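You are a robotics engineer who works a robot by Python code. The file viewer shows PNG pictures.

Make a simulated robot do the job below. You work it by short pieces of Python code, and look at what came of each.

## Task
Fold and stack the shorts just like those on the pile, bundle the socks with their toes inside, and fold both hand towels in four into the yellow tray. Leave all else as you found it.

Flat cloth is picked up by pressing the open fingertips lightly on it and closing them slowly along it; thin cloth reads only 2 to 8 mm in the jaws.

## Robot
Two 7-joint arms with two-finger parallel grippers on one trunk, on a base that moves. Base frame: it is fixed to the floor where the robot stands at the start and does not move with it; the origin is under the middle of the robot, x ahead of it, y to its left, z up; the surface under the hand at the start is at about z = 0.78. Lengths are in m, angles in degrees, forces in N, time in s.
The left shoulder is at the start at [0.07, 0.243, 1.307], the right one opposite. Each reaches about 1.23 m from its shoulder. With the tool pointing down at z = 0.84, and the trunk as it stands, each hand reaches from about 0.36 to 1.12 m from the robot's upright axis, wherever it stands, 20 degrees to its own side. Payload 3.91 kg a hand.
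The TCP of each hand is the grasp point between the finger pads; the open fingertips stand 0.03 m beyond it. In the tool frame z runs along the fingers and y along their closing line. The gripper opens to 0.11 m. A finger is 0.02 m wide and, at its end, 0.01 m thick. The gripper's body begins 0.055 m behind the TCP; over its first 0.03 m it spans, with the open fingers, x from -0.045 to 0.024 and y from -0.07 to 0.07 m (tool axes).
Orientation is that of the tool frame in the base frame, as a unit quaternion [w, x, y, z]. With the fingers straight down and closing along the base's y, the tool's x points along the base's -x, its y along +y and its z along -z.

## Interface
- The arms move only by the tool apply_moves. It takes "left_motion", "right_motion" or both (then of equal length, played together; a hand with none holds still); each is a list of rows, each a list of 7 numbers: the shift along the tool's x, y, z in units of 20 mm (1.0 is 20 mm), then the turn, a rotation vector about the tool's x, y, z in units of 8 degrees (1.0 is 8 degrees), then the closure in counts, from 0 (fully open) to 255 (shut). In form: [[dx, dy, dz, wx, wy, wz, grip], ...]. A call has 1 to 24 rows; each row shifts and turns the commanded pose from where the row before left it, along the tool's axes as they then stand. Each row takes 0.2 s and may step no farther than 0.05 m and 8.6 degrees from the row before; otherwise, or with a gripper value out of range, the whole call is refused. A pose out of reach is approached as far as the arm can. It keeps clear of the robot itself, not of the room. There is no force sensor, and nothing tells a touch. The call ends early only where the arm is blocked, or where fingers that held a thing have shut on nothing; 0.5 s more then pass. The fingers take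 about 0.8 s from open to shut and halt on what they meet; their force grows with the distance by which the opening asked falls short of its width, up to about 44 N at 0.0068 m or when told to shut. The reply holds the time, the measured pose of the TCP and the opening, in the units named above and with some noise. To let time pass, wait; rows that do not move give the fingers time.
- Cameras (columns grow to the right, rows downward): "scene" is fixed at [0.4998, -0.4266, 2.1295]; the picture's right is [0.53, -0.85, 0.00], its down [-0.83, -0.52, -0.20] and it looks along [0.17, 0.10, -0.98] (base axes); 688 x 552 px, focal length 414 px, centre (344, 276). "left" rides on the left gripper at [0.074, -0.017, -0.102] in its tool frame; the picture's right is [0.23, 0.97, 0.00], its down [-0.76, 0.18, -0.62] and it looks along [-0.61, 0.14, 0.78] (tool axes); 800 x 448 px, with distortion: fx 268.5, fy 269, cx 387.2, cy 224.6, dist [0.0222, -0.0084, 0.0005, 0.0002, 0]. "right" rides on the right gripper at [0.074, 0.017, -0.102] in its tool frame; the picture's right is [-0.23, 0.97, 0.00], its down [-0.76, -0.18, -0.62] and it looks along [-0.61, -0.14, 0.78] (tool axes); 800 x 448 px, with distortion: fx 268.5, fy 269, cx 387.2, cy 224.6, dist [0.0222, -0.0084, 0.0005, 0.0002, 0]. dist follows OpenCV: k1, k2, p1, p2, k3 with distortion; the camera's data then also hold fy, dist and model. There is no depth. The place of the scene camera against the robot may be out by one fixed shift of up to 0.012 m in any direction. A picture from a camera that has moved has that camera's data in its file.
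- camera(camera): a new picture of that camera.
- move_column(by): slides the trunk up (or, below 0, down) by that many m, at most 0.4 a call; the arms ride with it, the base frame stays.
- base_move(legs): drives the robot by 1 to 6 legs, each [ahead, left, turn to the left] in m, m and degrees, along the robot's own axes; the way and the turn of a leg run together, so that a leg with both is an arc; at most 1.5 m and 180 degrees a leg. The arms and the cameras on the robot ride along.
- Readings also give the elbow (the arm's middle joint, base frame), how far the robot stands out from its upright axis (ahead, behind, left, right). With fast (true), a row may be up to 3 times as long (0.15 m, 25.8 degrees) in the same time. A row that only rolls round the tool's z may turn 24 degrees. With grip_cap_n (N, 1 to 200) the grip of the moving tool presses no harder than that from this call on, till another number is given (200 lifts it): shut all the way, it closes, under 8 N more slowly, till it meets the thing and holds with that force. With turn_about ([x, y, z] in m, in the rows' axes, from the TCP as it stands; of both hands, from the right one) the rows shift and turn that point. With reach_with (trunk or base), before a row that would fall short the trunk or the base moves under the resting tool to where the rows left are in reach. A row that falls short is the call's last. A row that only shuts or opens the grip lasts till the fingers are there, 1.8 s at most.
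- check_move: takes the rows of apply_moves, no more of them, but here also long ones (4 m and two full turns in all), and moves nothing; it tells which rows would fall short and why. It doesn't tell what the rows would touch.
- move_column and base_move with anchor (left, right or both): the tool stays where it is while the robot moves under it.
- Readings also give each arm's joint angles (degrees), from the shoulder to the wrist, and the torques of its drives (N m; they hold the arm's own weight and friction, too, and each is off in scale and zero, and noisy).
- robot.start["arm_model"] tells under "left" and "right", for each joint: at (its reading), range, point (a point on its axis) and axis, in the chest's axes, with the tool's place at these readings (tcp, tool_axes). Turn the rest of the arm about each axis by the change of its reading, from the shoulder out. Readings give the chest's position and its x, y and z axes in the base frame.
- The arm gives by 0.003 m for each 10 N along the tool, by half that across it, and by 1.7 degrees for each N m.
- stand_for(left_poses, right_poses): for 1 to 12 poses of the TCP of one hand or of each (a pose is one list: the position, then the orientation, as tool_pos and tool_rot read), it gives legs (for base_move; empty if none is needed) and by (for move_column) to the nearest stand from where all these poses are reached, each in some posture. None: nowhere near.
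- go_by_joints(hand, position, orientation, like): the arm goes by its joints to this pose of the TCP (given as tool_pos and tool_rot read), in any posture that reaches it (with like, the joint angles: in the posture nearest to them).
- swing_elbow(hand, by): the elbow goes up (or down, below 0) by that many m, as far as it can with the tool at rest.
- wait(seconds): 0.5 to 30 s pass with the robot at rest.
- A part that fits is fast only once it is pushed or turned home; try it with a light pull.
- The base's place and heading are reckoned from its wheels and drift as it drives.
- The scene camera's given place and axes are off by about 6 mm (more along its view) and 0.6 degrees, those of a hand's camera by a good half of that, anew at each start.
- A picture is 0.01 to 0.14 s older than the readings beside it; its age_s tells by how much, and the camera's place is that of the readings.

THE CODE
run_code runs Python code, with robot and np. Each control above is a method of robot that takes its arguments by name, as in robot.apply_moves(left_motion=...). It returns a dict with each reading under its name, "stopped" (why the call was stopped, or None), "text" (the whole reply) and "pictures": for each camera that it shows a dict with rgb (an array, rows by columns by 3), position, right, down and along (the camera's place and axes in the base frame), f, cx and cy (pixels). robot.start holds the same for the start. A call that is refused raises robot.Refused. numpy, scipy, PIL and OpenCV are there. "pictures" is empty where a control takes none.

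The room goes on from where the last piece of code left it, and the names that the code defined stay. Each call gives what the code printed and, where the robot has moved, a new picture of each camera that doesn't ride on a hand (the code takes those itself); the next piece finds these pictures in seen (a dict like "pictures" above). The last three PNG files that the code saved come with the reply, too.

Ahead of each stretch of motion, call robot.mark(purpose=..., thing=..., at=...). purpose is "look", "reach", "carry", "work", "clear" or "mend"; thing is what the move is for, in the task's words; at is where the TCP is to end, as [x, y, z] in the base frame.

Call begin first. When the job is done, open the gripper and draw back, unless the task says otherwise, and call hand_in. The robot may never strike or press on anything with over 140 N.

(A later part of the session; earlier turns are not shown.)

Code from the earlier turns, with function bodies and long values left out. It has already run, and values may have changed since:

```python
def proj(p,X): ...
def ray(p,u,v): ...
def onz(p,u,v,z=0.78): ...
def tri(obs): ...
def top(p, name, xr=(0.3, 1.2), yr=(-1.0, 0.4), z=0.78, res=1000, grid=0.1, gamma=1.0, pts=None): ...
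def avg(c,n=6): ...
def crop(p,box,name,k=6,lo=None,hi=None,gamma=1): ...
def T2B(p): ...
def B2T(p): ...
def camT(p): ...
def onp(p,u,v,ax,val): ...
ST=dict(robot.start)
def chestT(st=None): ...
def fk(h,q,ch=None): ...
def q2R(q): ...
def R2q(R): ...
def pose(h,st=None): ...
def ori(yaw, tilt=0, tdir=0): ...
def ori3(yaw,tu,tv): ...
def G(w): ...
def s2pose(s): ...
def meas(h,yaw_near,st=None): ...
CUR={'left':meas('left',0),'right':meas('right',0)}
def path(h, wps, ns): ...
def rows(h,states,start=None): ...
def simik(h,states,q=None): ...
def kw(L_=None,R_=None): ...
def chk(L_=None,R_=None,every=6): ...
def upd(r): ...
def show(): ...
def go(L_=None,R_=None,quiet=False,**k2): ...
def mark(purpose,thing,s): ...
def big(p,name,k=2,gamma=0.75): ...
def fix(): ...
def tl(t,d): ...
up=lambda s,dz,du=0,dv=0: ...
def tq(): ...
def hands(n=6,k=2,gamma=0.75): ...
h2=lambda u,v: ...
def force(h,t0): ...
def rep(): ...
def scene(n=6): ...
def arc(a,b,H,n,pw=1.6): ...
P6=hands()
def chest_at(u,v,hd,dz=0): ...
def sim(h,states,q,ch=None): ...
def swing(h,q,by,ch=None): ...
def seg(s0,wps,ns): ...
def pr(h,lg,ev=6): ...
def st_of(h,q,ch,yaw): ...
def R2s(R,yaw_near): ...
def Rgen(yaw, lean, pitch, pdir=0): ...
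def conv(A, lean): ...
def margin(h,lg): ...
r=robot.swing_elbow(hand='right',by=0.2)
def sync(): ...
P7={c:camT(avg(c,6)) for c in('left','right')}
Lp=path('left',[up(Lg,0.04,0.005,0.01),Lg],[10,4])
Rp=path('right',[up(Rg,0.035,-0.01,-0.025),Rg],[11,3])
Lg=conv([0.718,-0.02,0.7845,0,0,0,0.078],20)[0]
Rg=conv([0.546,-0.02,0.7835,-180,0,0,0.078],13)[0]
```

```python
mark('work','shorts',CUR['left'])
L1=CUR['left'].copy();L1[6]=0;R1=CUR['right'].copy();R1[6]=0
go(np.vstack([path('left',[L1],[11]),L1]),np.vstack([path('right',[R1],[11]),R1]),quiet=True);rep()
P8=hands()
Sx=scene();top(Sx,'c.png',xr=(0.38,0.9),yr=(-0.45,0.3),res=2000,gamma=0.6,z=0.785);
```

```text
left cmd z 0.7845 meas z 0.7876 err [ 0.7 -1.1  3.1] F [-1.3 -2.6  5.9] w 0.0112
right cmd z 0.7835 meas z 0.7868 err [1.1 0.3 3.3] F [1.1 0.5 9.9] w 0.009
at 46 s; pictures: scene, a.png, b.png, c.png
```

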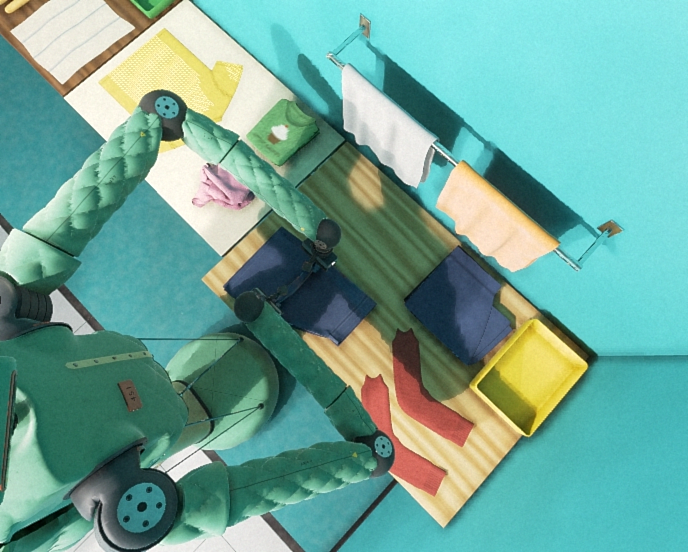

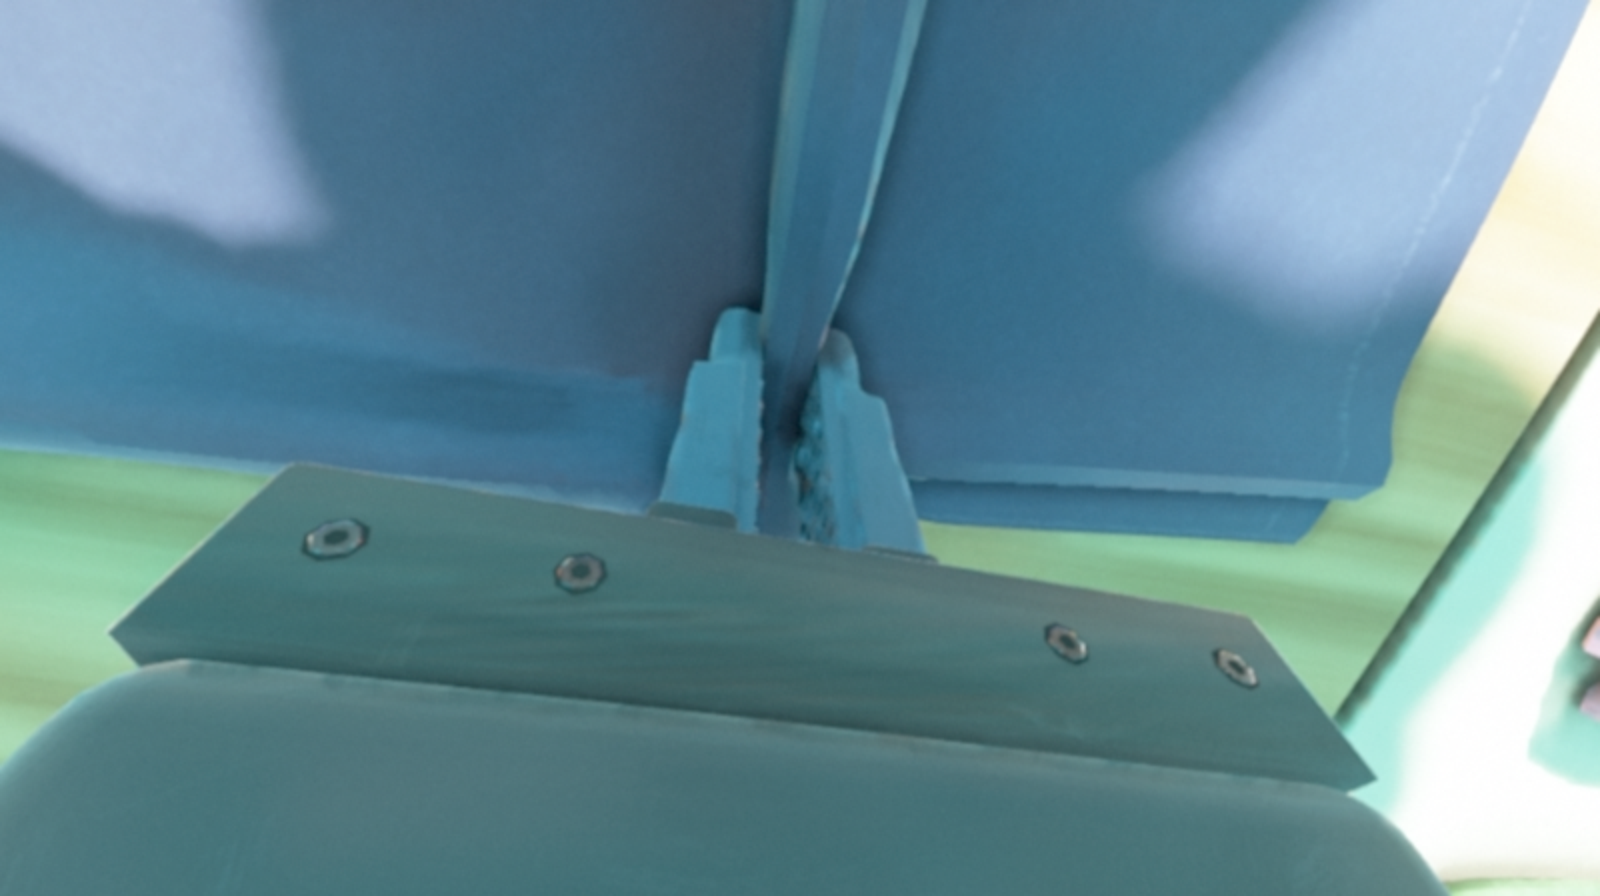

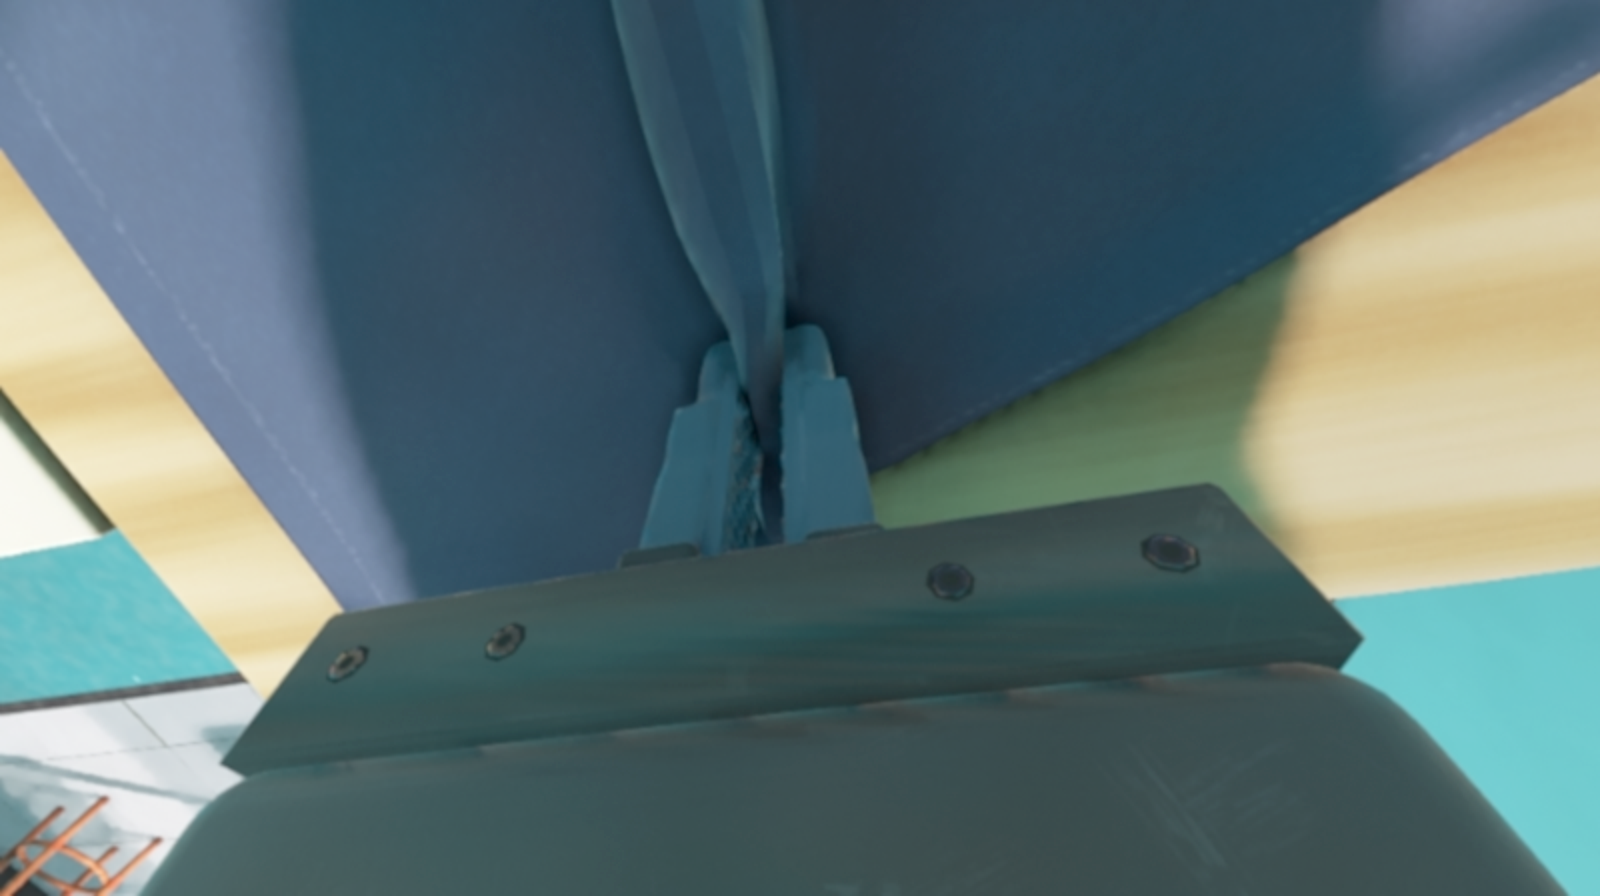

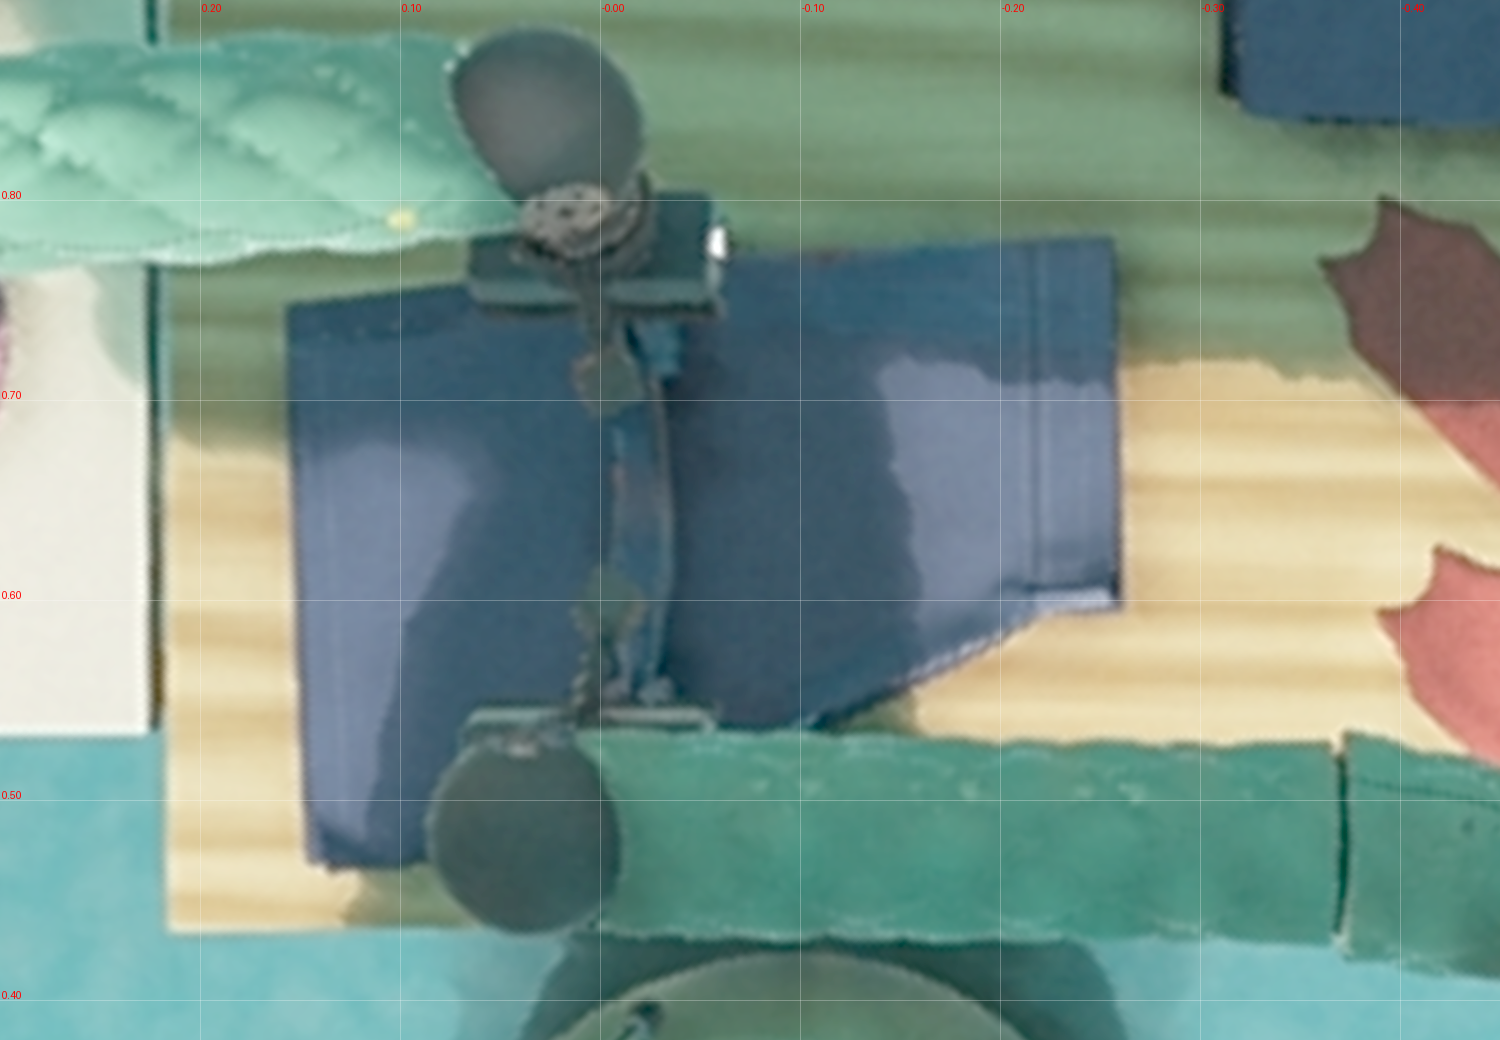

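```python
def pair(A,half=0.086,ll=20,lr=13):
    # A rows: cu,cv,z,psi,pitch,opening
    A=np.atleast_2d(A);Ls=[];Rs=[]
    for cu,cv,z,psi,pi,w in A:
        d=half*np.array([np.cos(np.radians(psi)),np.sin(np.radians(psi))])
        Ls.append([cu+d[0],cv+d[1],z,psi,pi,psi-90,w]);Rs.append([cu-d[0],cv-d[1],z-0.001,psi-180,pi,psi-90,w])
    return conv(np.array(Ls),ll),conv(np.array(Rs),lr)
c0=[0.632,-0.02,0.7845,0,0,0]
c1=[0.665,-0.02,1.075,0,0,0]
A=seg(c0,[[0.634,-0.02,0.84,0,0,0],[0.645,-0.02,0.98,0,0,0],c1],[4,6,5])
Lp,Rp=pair(A);chk(Lp,Rp,8)
mark('carry','shorts',Lp[-1])
go(Lp,Rp)
P8=hands()
```

```text
left_motion 15 max step 0.025658140425633826 0.0
right_motion 15 max step 0.025658140425633826 0.0
every row is in reach
left 7 [  94.   28. -113.  101.  -70.   74. -108.] [0.68 0.43 1.32] 0.0
left 14 [ 102.   29. -108.  100.  -62.   82. -109.] [0.66 0.44 1.39] 0.0
right 7 [  60.   31.  -83.  134. -128.  101.   90.] [ 0.5  -0.51  1.07] 0.0
right 14 [  69.   29.  -72.  135. -112.  109.   92.] [ 0.54 -0.5   1.14] 0.0
left tip [  0.7507  -0.02     1.0752  -0.0434 -20.048    0.0662   0.0112] err mm [-0.3  0.   0.2] elbow [0.66 0.44 1.4 ] q [ 102.   30. -108.  102.  -63.   82. -108.]
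right tip [   0.5795   -0.02      1.0735 -180.0474   13.0479    0.0033    0.0084] err mm [ 0.5 -0.  -0.5] elbow [ 0.56 -0.51  1.23] q [  80.   30.  -82.  136. -108.  100.   97.]
at 51 s; pictures: scene, a.png, b.png
```

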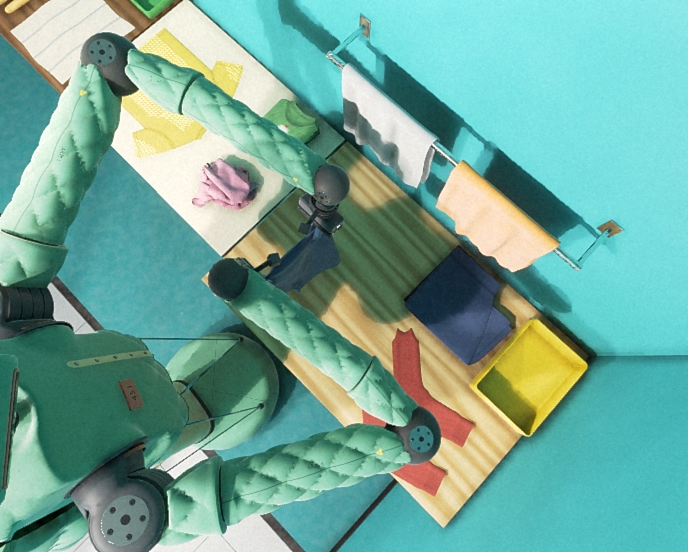

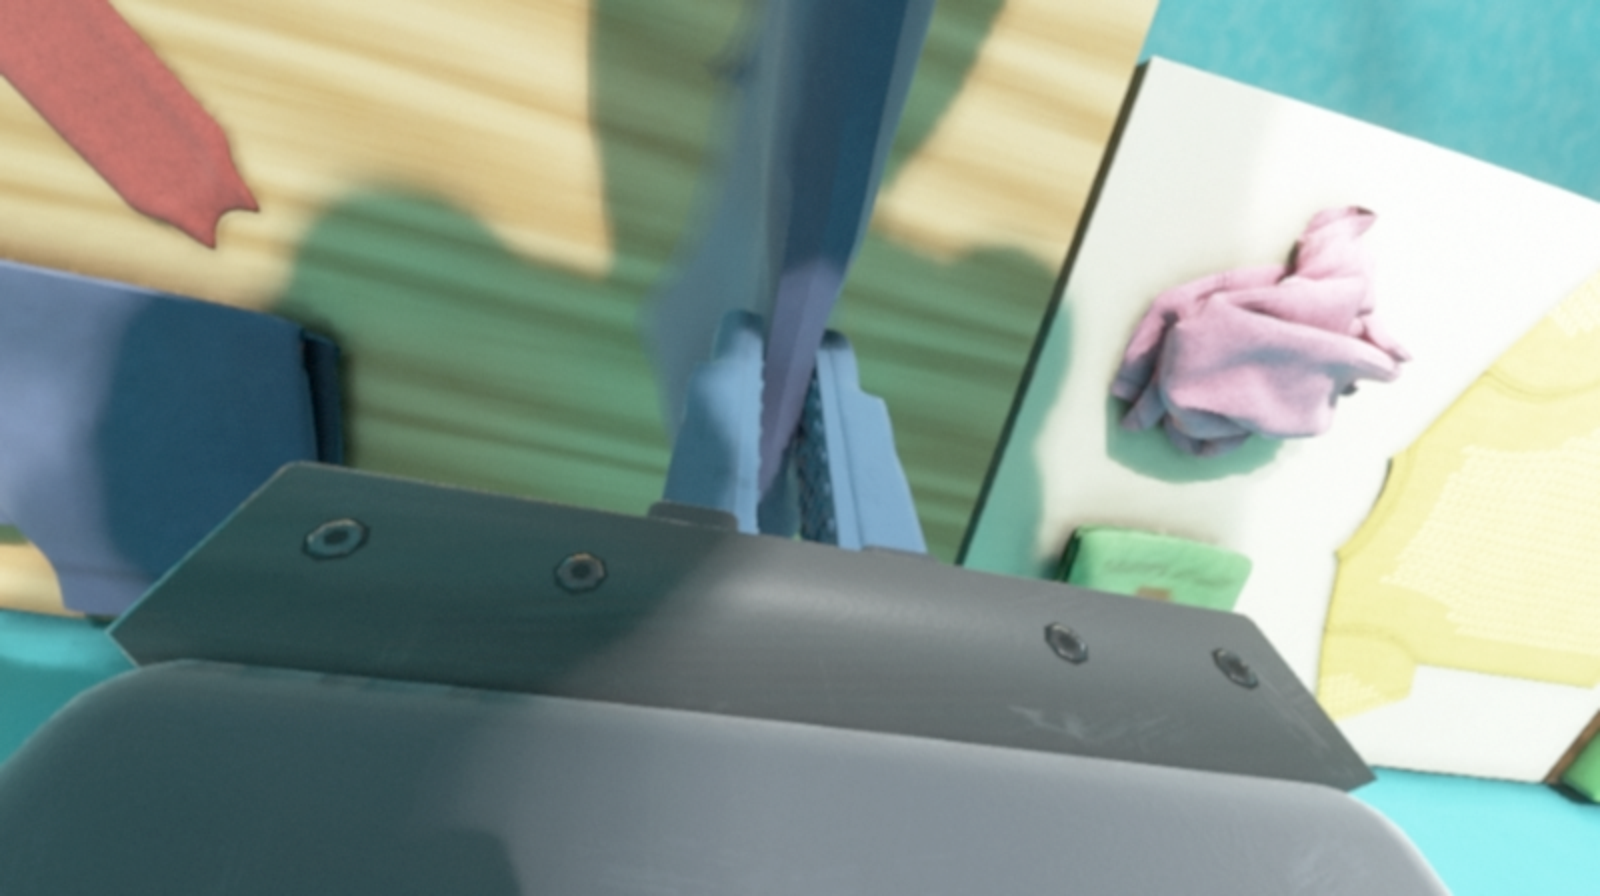

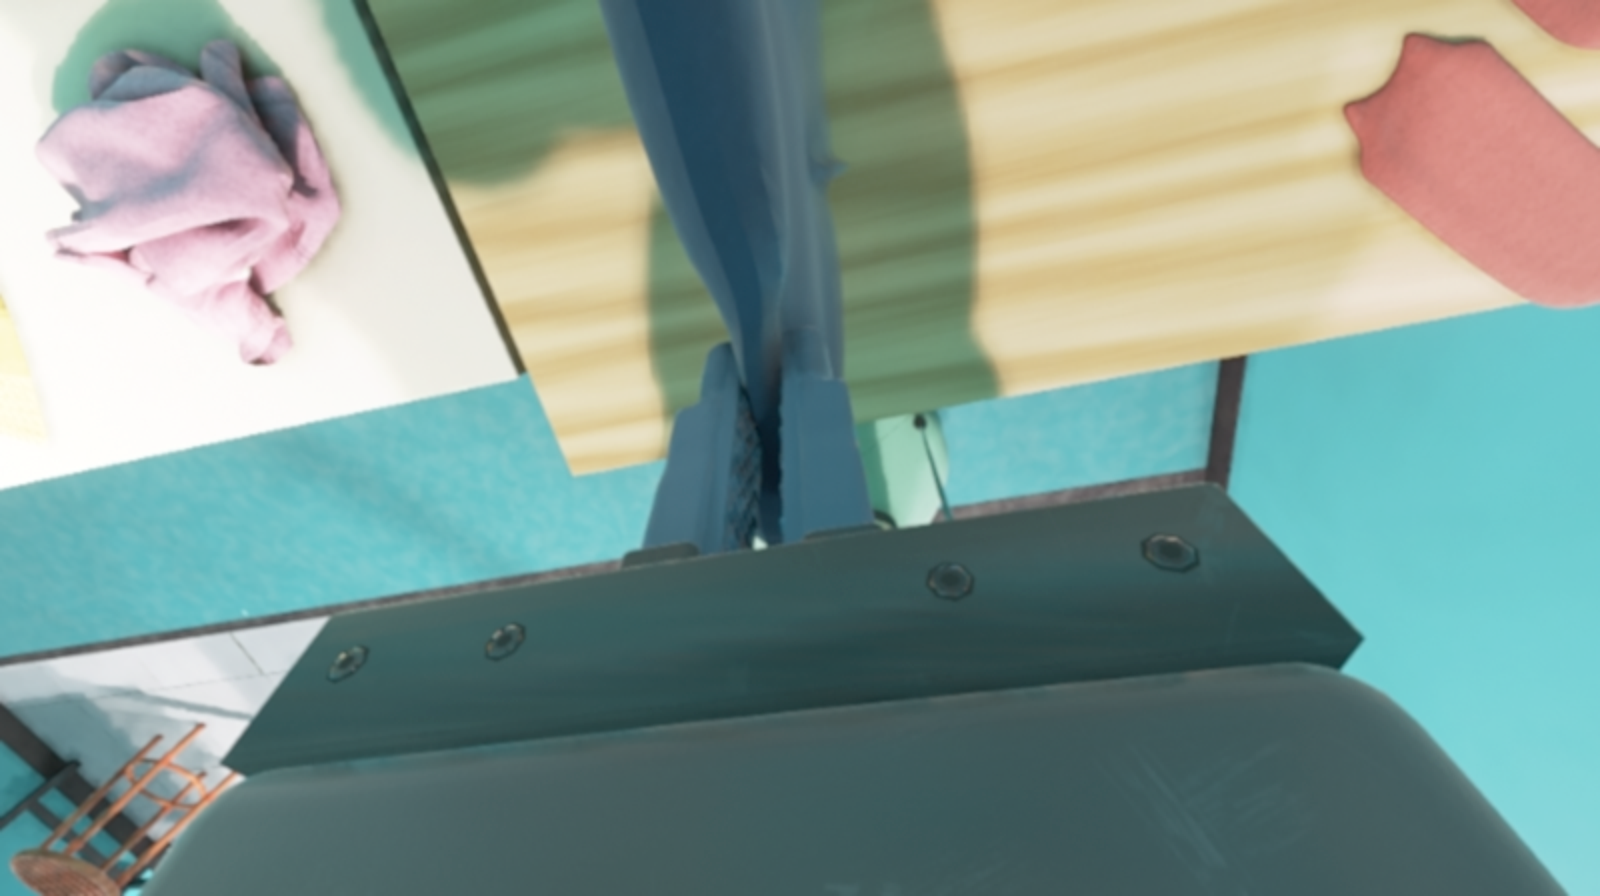

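```python
CV=-0.46
A1=seg(c1,[[0.77,-0.27,1.085,52,18,0],[0.93,CV,1.085,90,55,0]],[11,11])
A2=seg(A1[-1],[[1.065,CV,1.055,90,70,0],[0.87,CV,0.84,90,60,0]],[8,14])
Lp,Rp=pair(np.vstack([A1,A2]))
print(robot.check_move(**kw(Lp[1::2],Rp[1::2]))['text'])
for h,s_ in(('left',Lp),('right',Rp)):
    for by in((0,-0.3) if h=='left' else (0,-0.1)):
        q=swing(h,ST[h+'_joint angles'],by) if by else ST[h+'_joint angles']
        l=sim(h,s_,q);print(h,by,margin(h,l));pr(h,l,6)
v=np.array(rows('left',Lp));print(np.linalg.norm(v[:,3:6],axis=1).max()*8)
```

```text
every row is in reach
left 0 margin [61. 15. 20. 45.  0. 35. 68.] elbow zmin 1.24 vmin 0.10 err 0.001 maxdq 10
  left 5 [ 101.   25. -106.   96.  -63.   66.  -82.] [0.68 0.4  1.39] 0.0
  left 11 [ 104.   19. -111.   96.  -77.   45.  -49.] [0.69 0.35 1.42] 0.0
  left 17 [ 108.    6. -119.   92. -117.   38.    5.] [0.68 0.23 1.46] 0.0
  left 23 [ 103.   -4. -121.   77. -145.   49.   24.] [0.68 0.14 1.4 ] 0.0
  left 29 [  97.   -7. -124.   64. -157.   45.   28.] [0.68 0.11 1.34] 0.0
  left 35 [  93.   -7. -125.   66. -162.   48.   31.] [0.68 0.11 1.31] 0.0
  left 41 [  88.   -7. -127.   75. -164.   55.   37.] [0.68 0.11 1.26] 0.0004
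  left 43 [  86.   -8. -127.   79. -164.   59.   39.] [0.68 0.1  1.24] 0.0
left -0.3 margin [80. 15. 20. 45.  0.  0. 77.] elbow zmin 1.06 vmin 0.10 err 0.005 maxdq 8
  left 5 [ 64.  19. -56.  96. -96. 103. -75.] [0.65 0.36 1.09] 0.0
  left 11 [  62.   14.  -56.   96. -114.   88.  -54.] [0.65 0.31 1.07] 0.0
  left 17 [  62.    7.  -61.   92. -144.   77.  -33.] [0.65 0.24 1.06] 0.0
  left 23 [  73.    2.  -80.   77. -164.   64.  -11.] [0.68 0.18 1.15] 0.003
  left 29 [  87.   -2. -108.   64. -164.   49.   13.] [0.69 0.15 1.27] 0.0027
  left 35 [  90.   -5. -119.   66. -164.   49.   26.] [0.69 0.13 1.28] 0.0023
  left 41 [  88.   -7. -127.   75. -164.   55.   37.] [0.68 0.11 1.26] 0.0005
  left 43 [  86.   -8. -127.   79. -164.   59.   39.] [0.68 0.1  1.24] 0.0
right 0 margin [87. 58. 63.  7. 33. 18. 85.] elbow zmin 1.12 vmin -0.74 err 0.000 maxdq 9
  right 5 [  82.   54.  -82.  134. -107.   89.   42.] [ 0.41 -0.67  1.26] 0.0
  right 11 [  82.   67.  -84.  124. -112.   76.   -5.] [ 0.3  -0.73  1.28] 0.0
  right 17 [  80.   71.  -84.  110. -115.   51.  -42.] [ 0.26 -0.74  1.27] 0.0
  right 23 [  76.   65.  -84.   90. -105.   22.  -73.] [ 0.31 -0.72  1.25] 0.0
  right 29 [  73.   57.  -84.   77. -101.   10.  -81.] [ 0.38 -0.68  1.22] 0.0
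  right 35 [  67.   58.  -81.   79. -109.    7.  -75.] [ 0.36 -0.69  1.19] 0.0
  right 41 [  48.   63.  -67.   88. -126.   10.  -64.] [ 0.27 -0.71  1.13] 0.0
  right 43 [  40.   66.  -63.   92. -131.   11.  -60.] [ 0.23 -0.72  1.12] 0.0
right -0.1 margin [101.  56.  78.   7.  38.   7.  84.] elbow zmin 1.11 vmin -0.74 err 0.000 maxdq 9
  right 5 [  69.   52.  -67.  134. -110.   98.   39.] [ 0.4  -0.66  1.19] 0.0
  right 11 [  68.   65.  -67.  124. -114.   82.   -7.] [ 0.3  -0.72  1.23] 0.0
  right 17 [  66.   70.  -67.  110. -116.   56.  -45.] [ 0.26 -0.74  1.23] 0.0
  right 23 [  63.   63.  -66.   90. -107.   28.  -77.] [ 0.31 -0.71  1.2 ] 0.0
  right 29 [  62.   55.  -66.   77. -103.   16.  -87.] [ 0.37 -0.67  1.16] 0.0
  right 35 [  58.   56.  -66.   79. -106.   13.  -85.] [ 0.35 -0.68  1.14] 0.0
  right 41 [  43.   62.  -60.   88. -121.   12.  -72.] [ 0.27 -0.7   1.11] 0.0
  right 43 [  35.   65.  -57.   92. -126.   12.  -67.] [ 0.22 -0.71  1.11] 0.0
5.385617918833256
at 53 s; pictures: scene
```

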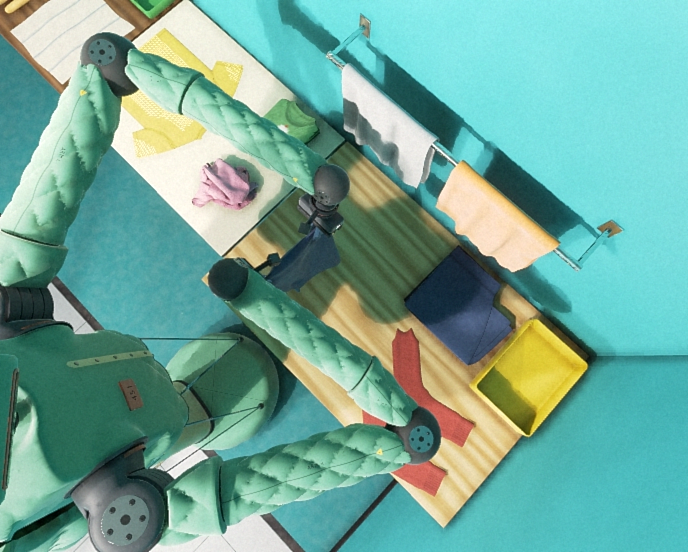

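```python
Lp,Rp=pair(A1)
mark('carry','shorts',Lp[-1])
go(Lp,Rp)
P9=hands(3)
Sx=scene(3);crop(Sx,(360,160,600,400),'c.png',5,0,220,0.7);
```

```text
left tip [  0.9299  -0.3759   1.0856  79.0736  51.8957 -23.6762   0.0073] err mm [-0.1 -1.9  0.6] elbow [0.68 0.16 1.43] q [ 105.   -1. -118.   86. -140.   52.   24.]
right tip [  0.9295  -0.5478   1.0825 -83.5751  53.6841  14.868    0.0078] err mm [-0.5 -1.8 -1.5] elbow [ 0.27 -0.74  1.26] q [  78.   70.  -85.   98. -106.   30.  -68.]
at 60 s; pictures: scene, a.png, b.png, c.png
```

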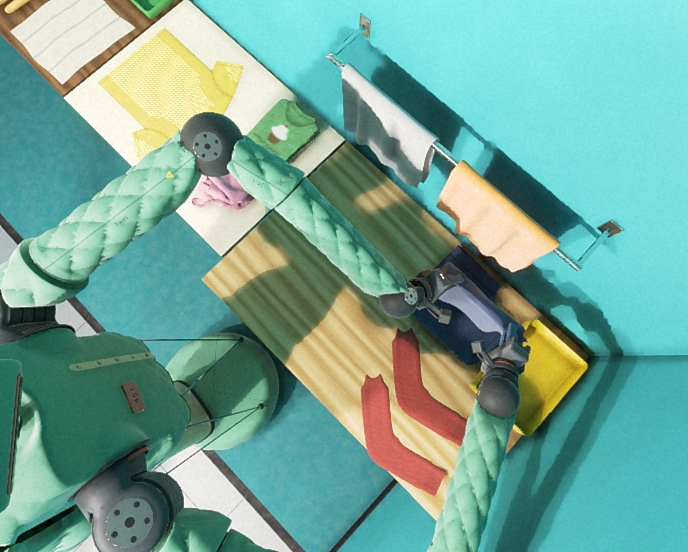

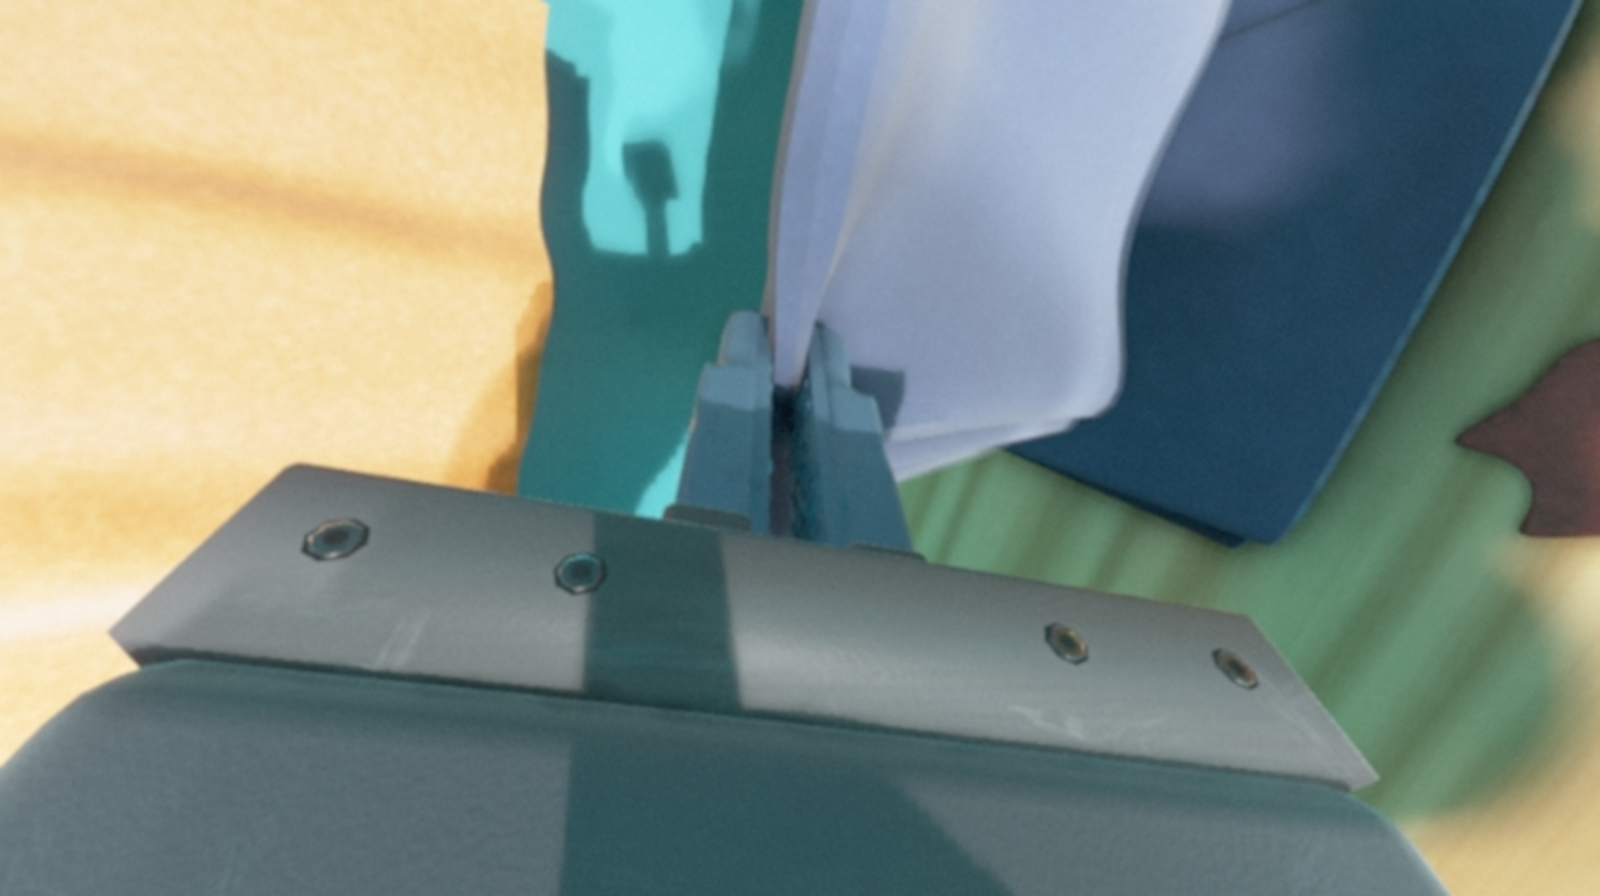

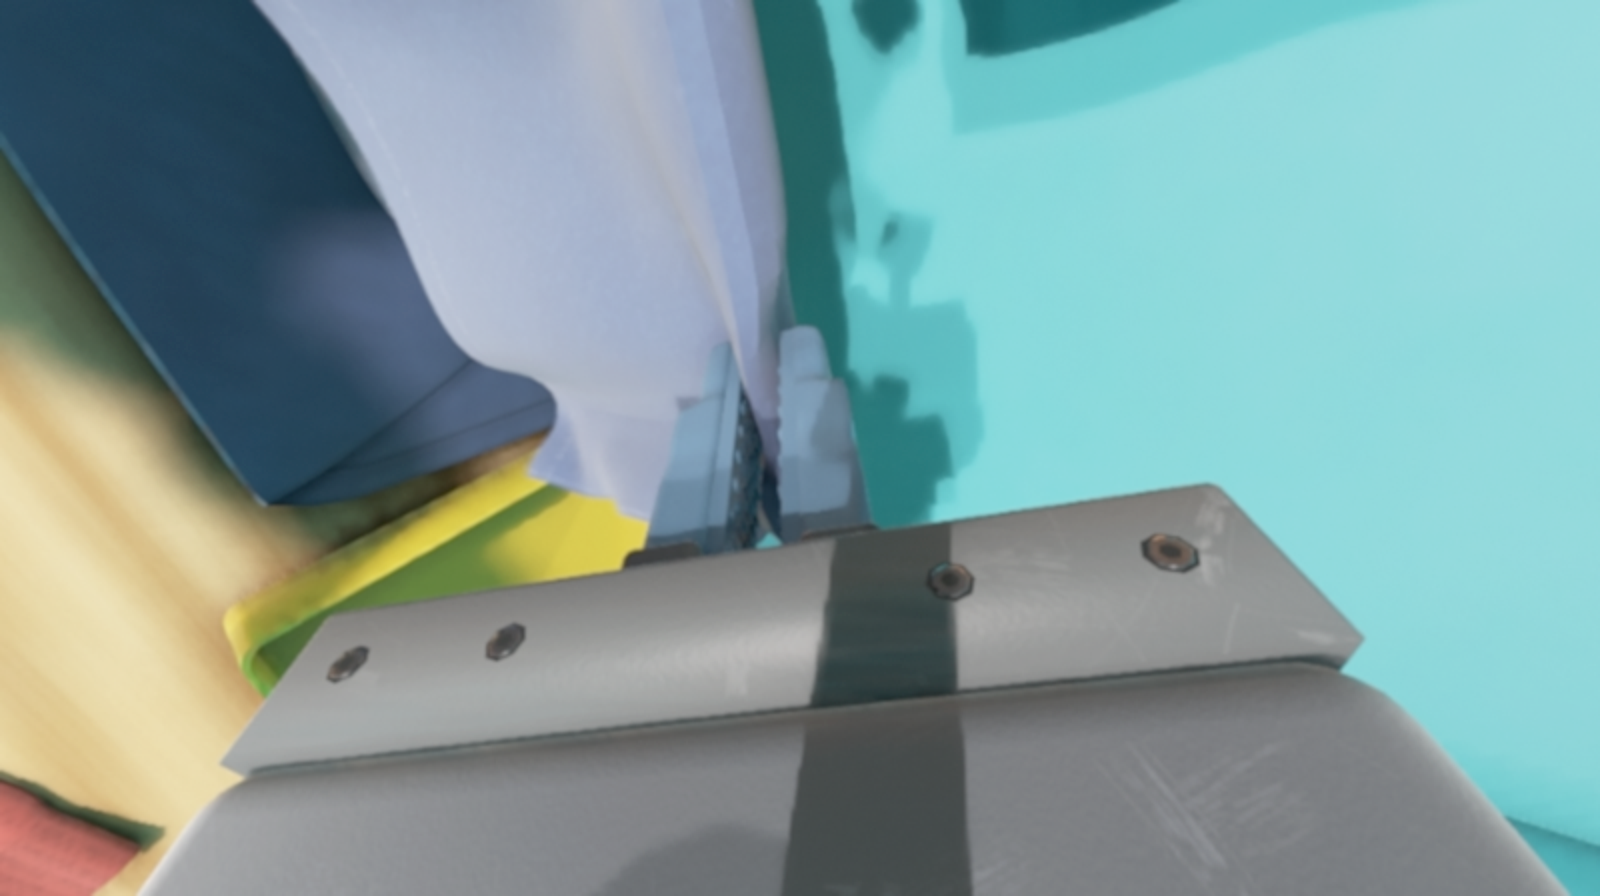

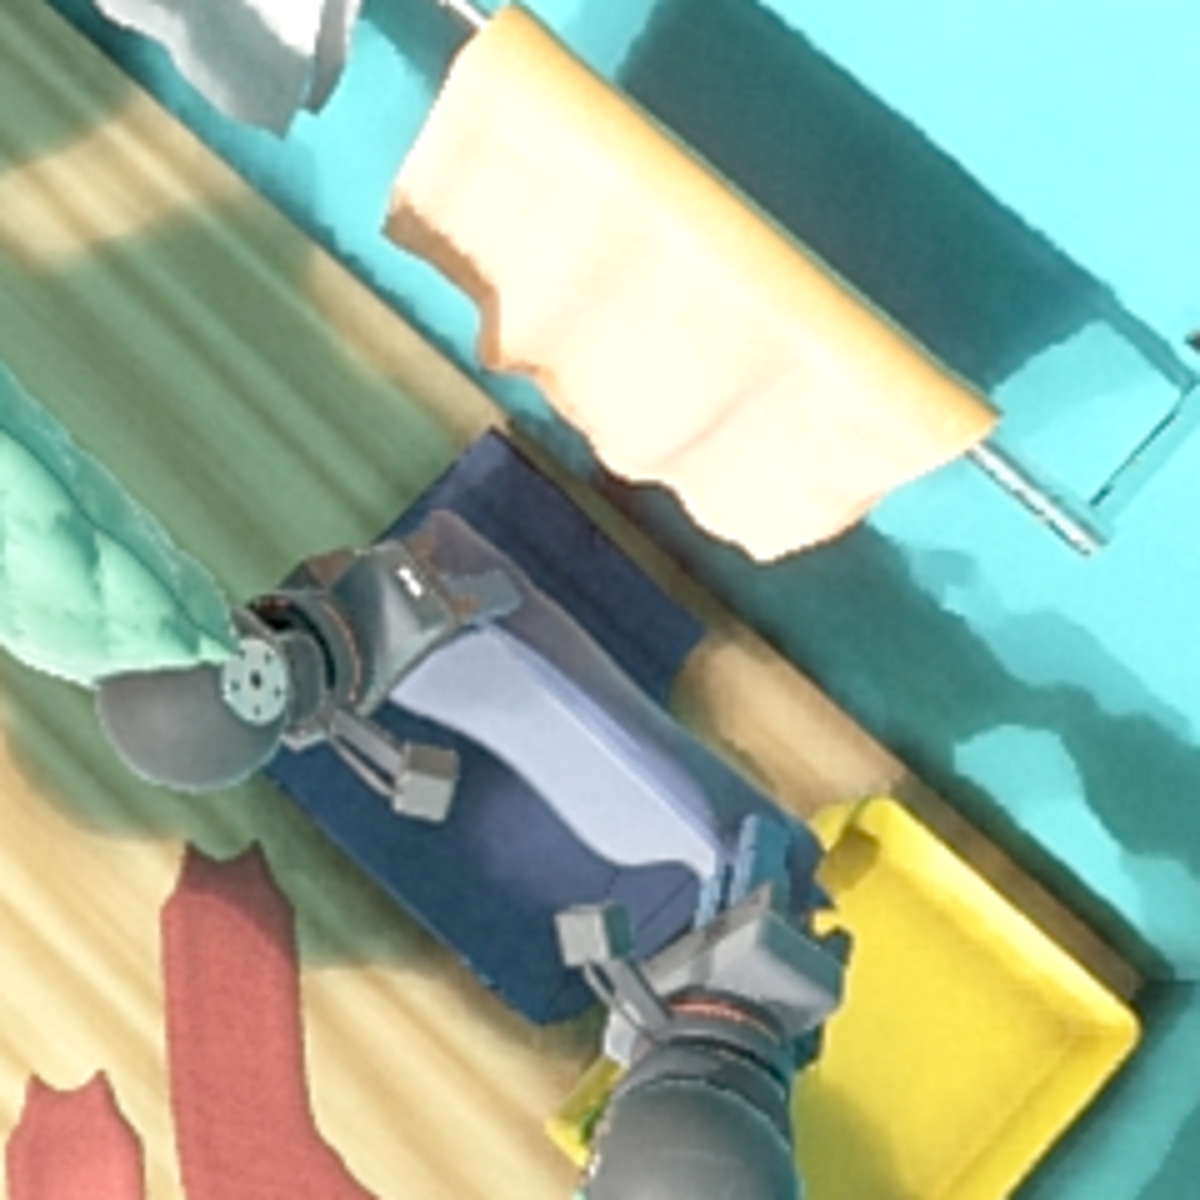

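```python
for z in(0.90,0.92,0.94):
    print(z,'L',[onz(P9['left'],*h2(*p),z).round(3) for p in((1110,410),(1125,270),(1225,10))],'R',[onz(P9['right'],*h2(*p),z).round(3) for p in((530,470),(555,400),(465,355),(260,5))],'S',[onz(Sx,360+p[0]/5-.4,160+p[1]/5-.4,z).round(3) for p in((400,700),(500,745),(610,865),(690,880))])
print(onz(P9['left'],*h2(1270,540),0.808),onz(P9['right'],*h2(270,503),0.80),onz(P9['right'],*h2(228,610),0.785))
P9=hands(1)
```

```text
0.9 L [array([ 0.901, -0.374,  0.9  ]), array([ 0.918, -0.436,  0.9  ]), array([ 0.919, -0.536,  0.9  ])] R [array([ 0.925, -0.607,  0.9  ]), array([ 0.953, -0.578,  0.9  ]), array([ 0.921, -0.541,  0.9  ]), array([ 0.911, -0.406,  0.9  ])] S [array([ 0.905, -0.388,  0.9  ]), array([ 0.926, -0.448,  0.9  ]), array([ 0.918, -0.542,  0.9  ]), array([ 0.944, -0.581,  0.9  ])]
0.92 L [array([ 0.895, -0.376,  0.92 ]), array([ 0.911, -0.433,  0.92 ]), array([ 0.912, -0.527,  0.92 ])] R [array([ 0.918, -0.6  ,  0.92 ]), array([ 0.944, -0.573,  0.92 ]), array([ 0.914, -0.539,  0.92 ]), array([ 0.904, -0.413,  0.92 ])] S [array([ 0.9  , -0.386,  0.92 ]), array([ 0.921, -0.446,  0.92 ]), array([ 0.913, -0.538,  0.92 ]), array([ 0.939, -0.577,  0.92 ])]
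0.94 L [array([ 0.89 , -0.378,  0.94 ]), array([ 0.904, -0.431,  0.94 ]), array([ 0.905, -0.517,  0.94 ])] R [array([ 0.91 , -0.592,  0.94 ]), array([ 0.934, -0.568,  0.94 ]), array([ 0.907, -0.536,  0.94 ]), array([ 0.898, -0.42 ,  0.94 ])] S [array([ 0.894, -0.385,  0.94 ]), array([ 0.915, -0.444,  0.94 ]), array([ 0.907, -0.534,  0.94 ]), array([ 0.933, -0.572,  0.94 ])]
[ 0.8348 -0.3256  0.808 ] [ 0.8344 -0.5906  0.8   ] [ 0.7951 -0.6364  0.785 ]
at 61 s; pictures: a.png, b.png
```

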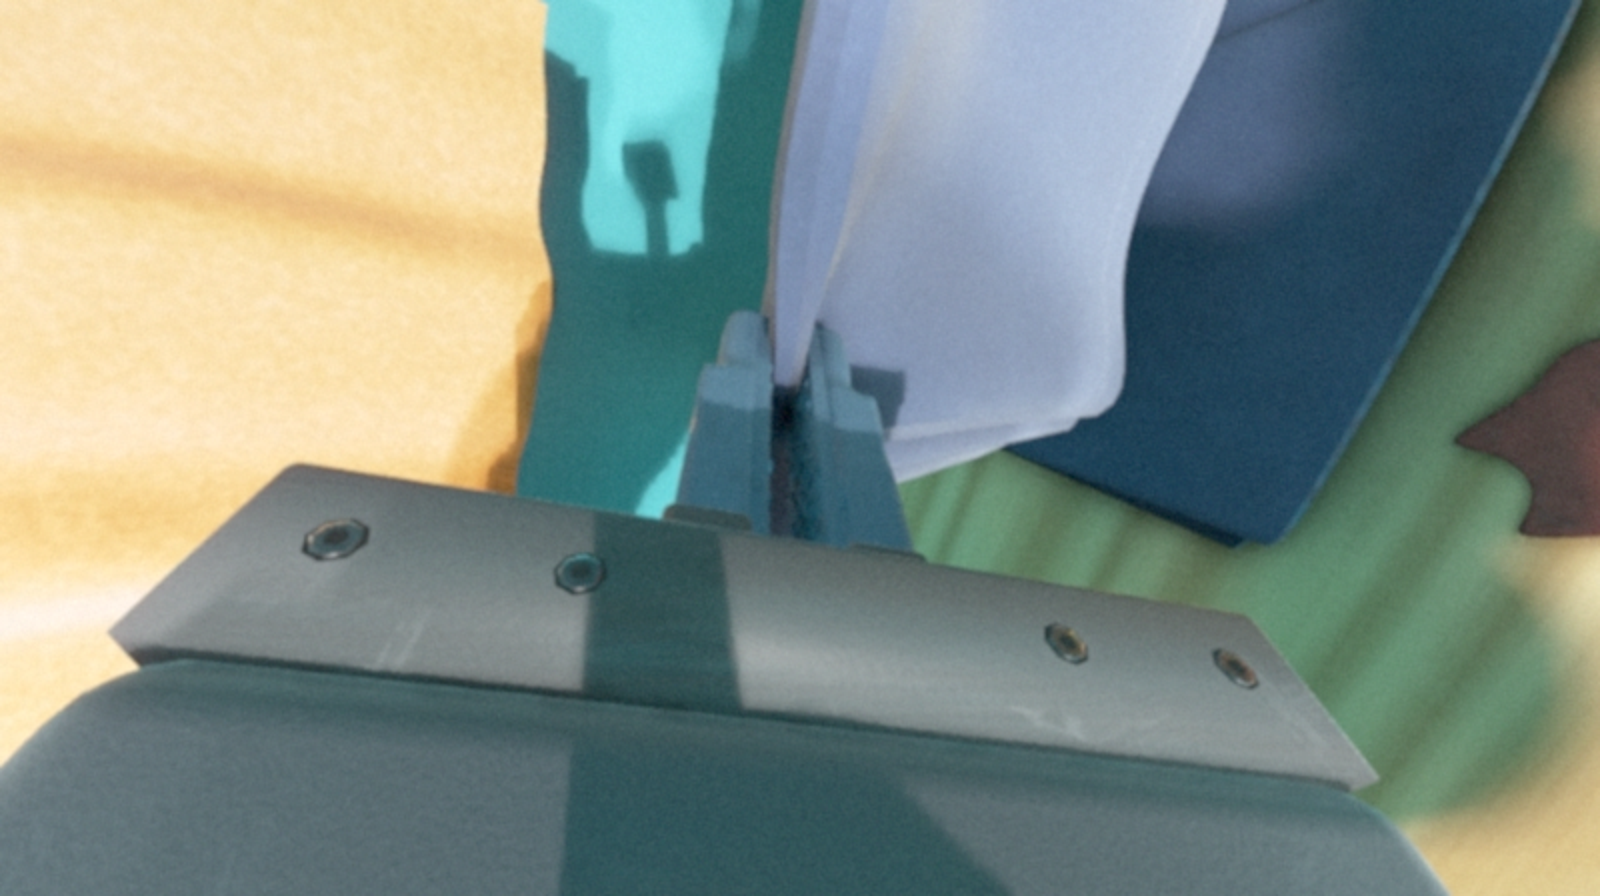

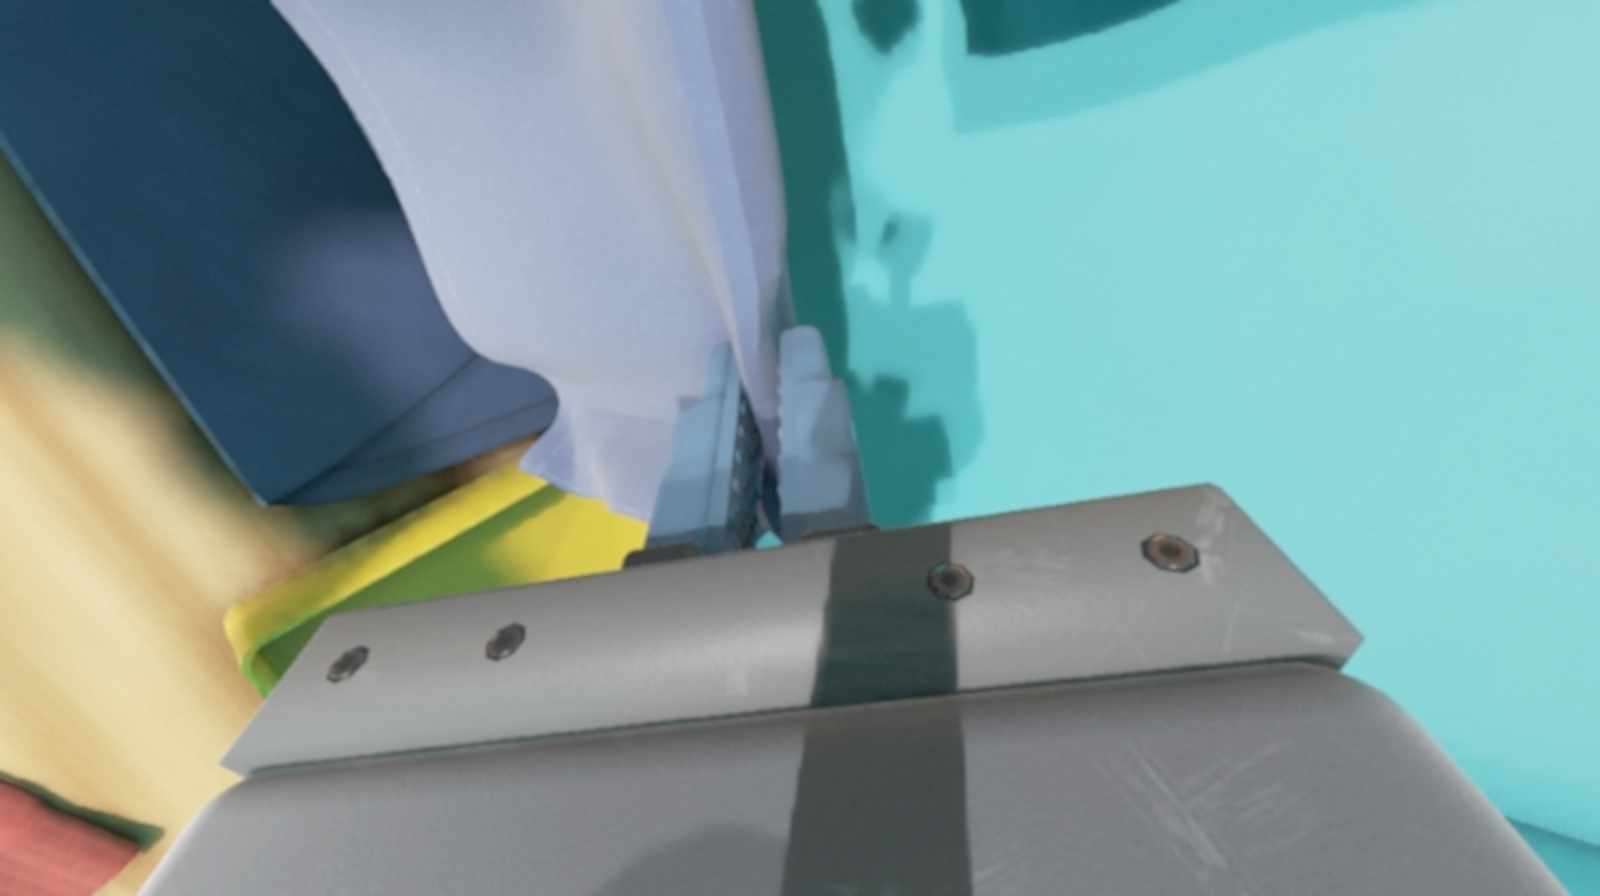

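```python
CV=-0.459
A2=seg(A1[-1],[[1.0,CV,1.052,90,76,0],[1.08,CV,1.048,90,80,0],[1.10,CV,1.042,90,80,0]],[5,5,3])
A3=seg(A2[-1],[[1.09,CV,1.028,90,79,0],[1.06,CV,1.008,90,76,0],[1.04,CV,0.962,90,70,0],[0.96,CV,0.895,90,64,0],[0.885,CV,0.848,90,60,0]],[2,3,4,6,6])
Lp,Rp=pair(np.vstack([A2,A3]))
print(robot.check_move(**kw(Lp[::2],Rp[::2]))['text'])
for h,s_ in(('left',Lp),('right',Rp)):
    l=sim(h,s_,ST[h+'_joint angles']);print(h,margin(h,l))
```

```text
every row is in reach
left margin [ 67.   8.   4.  56.   0.  58. 119.] elbow zmin 1.32 vmin 0.04 err 0.005 maxdq 7
right margin [ 94.  75.  60.  48.  22.  93. 106.] elbow zmin 1.15 vmin -0.74 err 0.000 maxdq 10
at 61 s; pictures: scene
```

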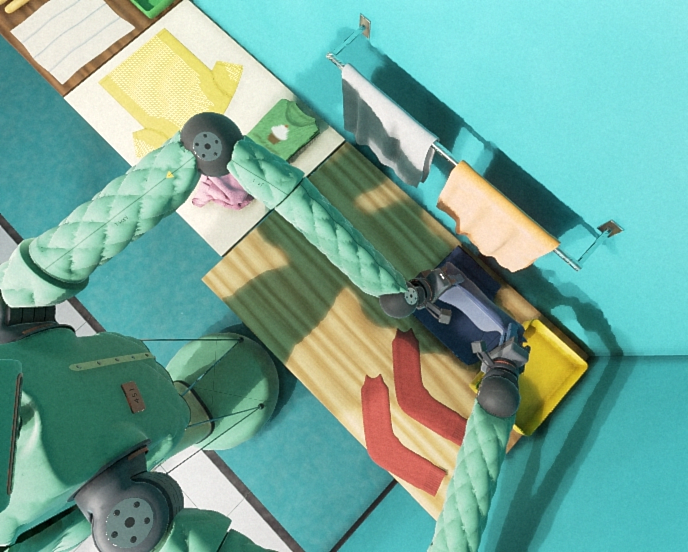

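```python
A2=seg(A1[-1],[[1.0,CV,1.052,90,74,0],[1.08,CV,1.048,90,77,0],[1.10,CV,1.040,90,77,0]],[5,5,3])
Lp,Rp=pair(A2)
mark('carry','shorts',Lp[-1])
go(Lp,Rp)
P9=hands(2)
Sx=scene(3);crop(Sx,(360,160,600,400),'c.png',5,0,220,0.7);
```

```text
left tip [  1.0996  -0.3748   1.0405  74.2788  72.5953 -27.1166   0.007 ] err mm [-0.4 -1.8  0.5] elbow [0.67 0.08 1.36] q [  98.  -11. -135.   61. -164.   44.   41.]
right tip [  1.0995  -0.548    1.0388 -79.6648  74.9991  17.6186   0.0076] err mm [-0.5 -3.  -0.2] elbow [ 0.39 -0.67  1.2 ] q [  72.   54.  -84.   73. -128.    2.  -57.]
at 65 s; pictures: scene, a.png, b.png, c.png
```

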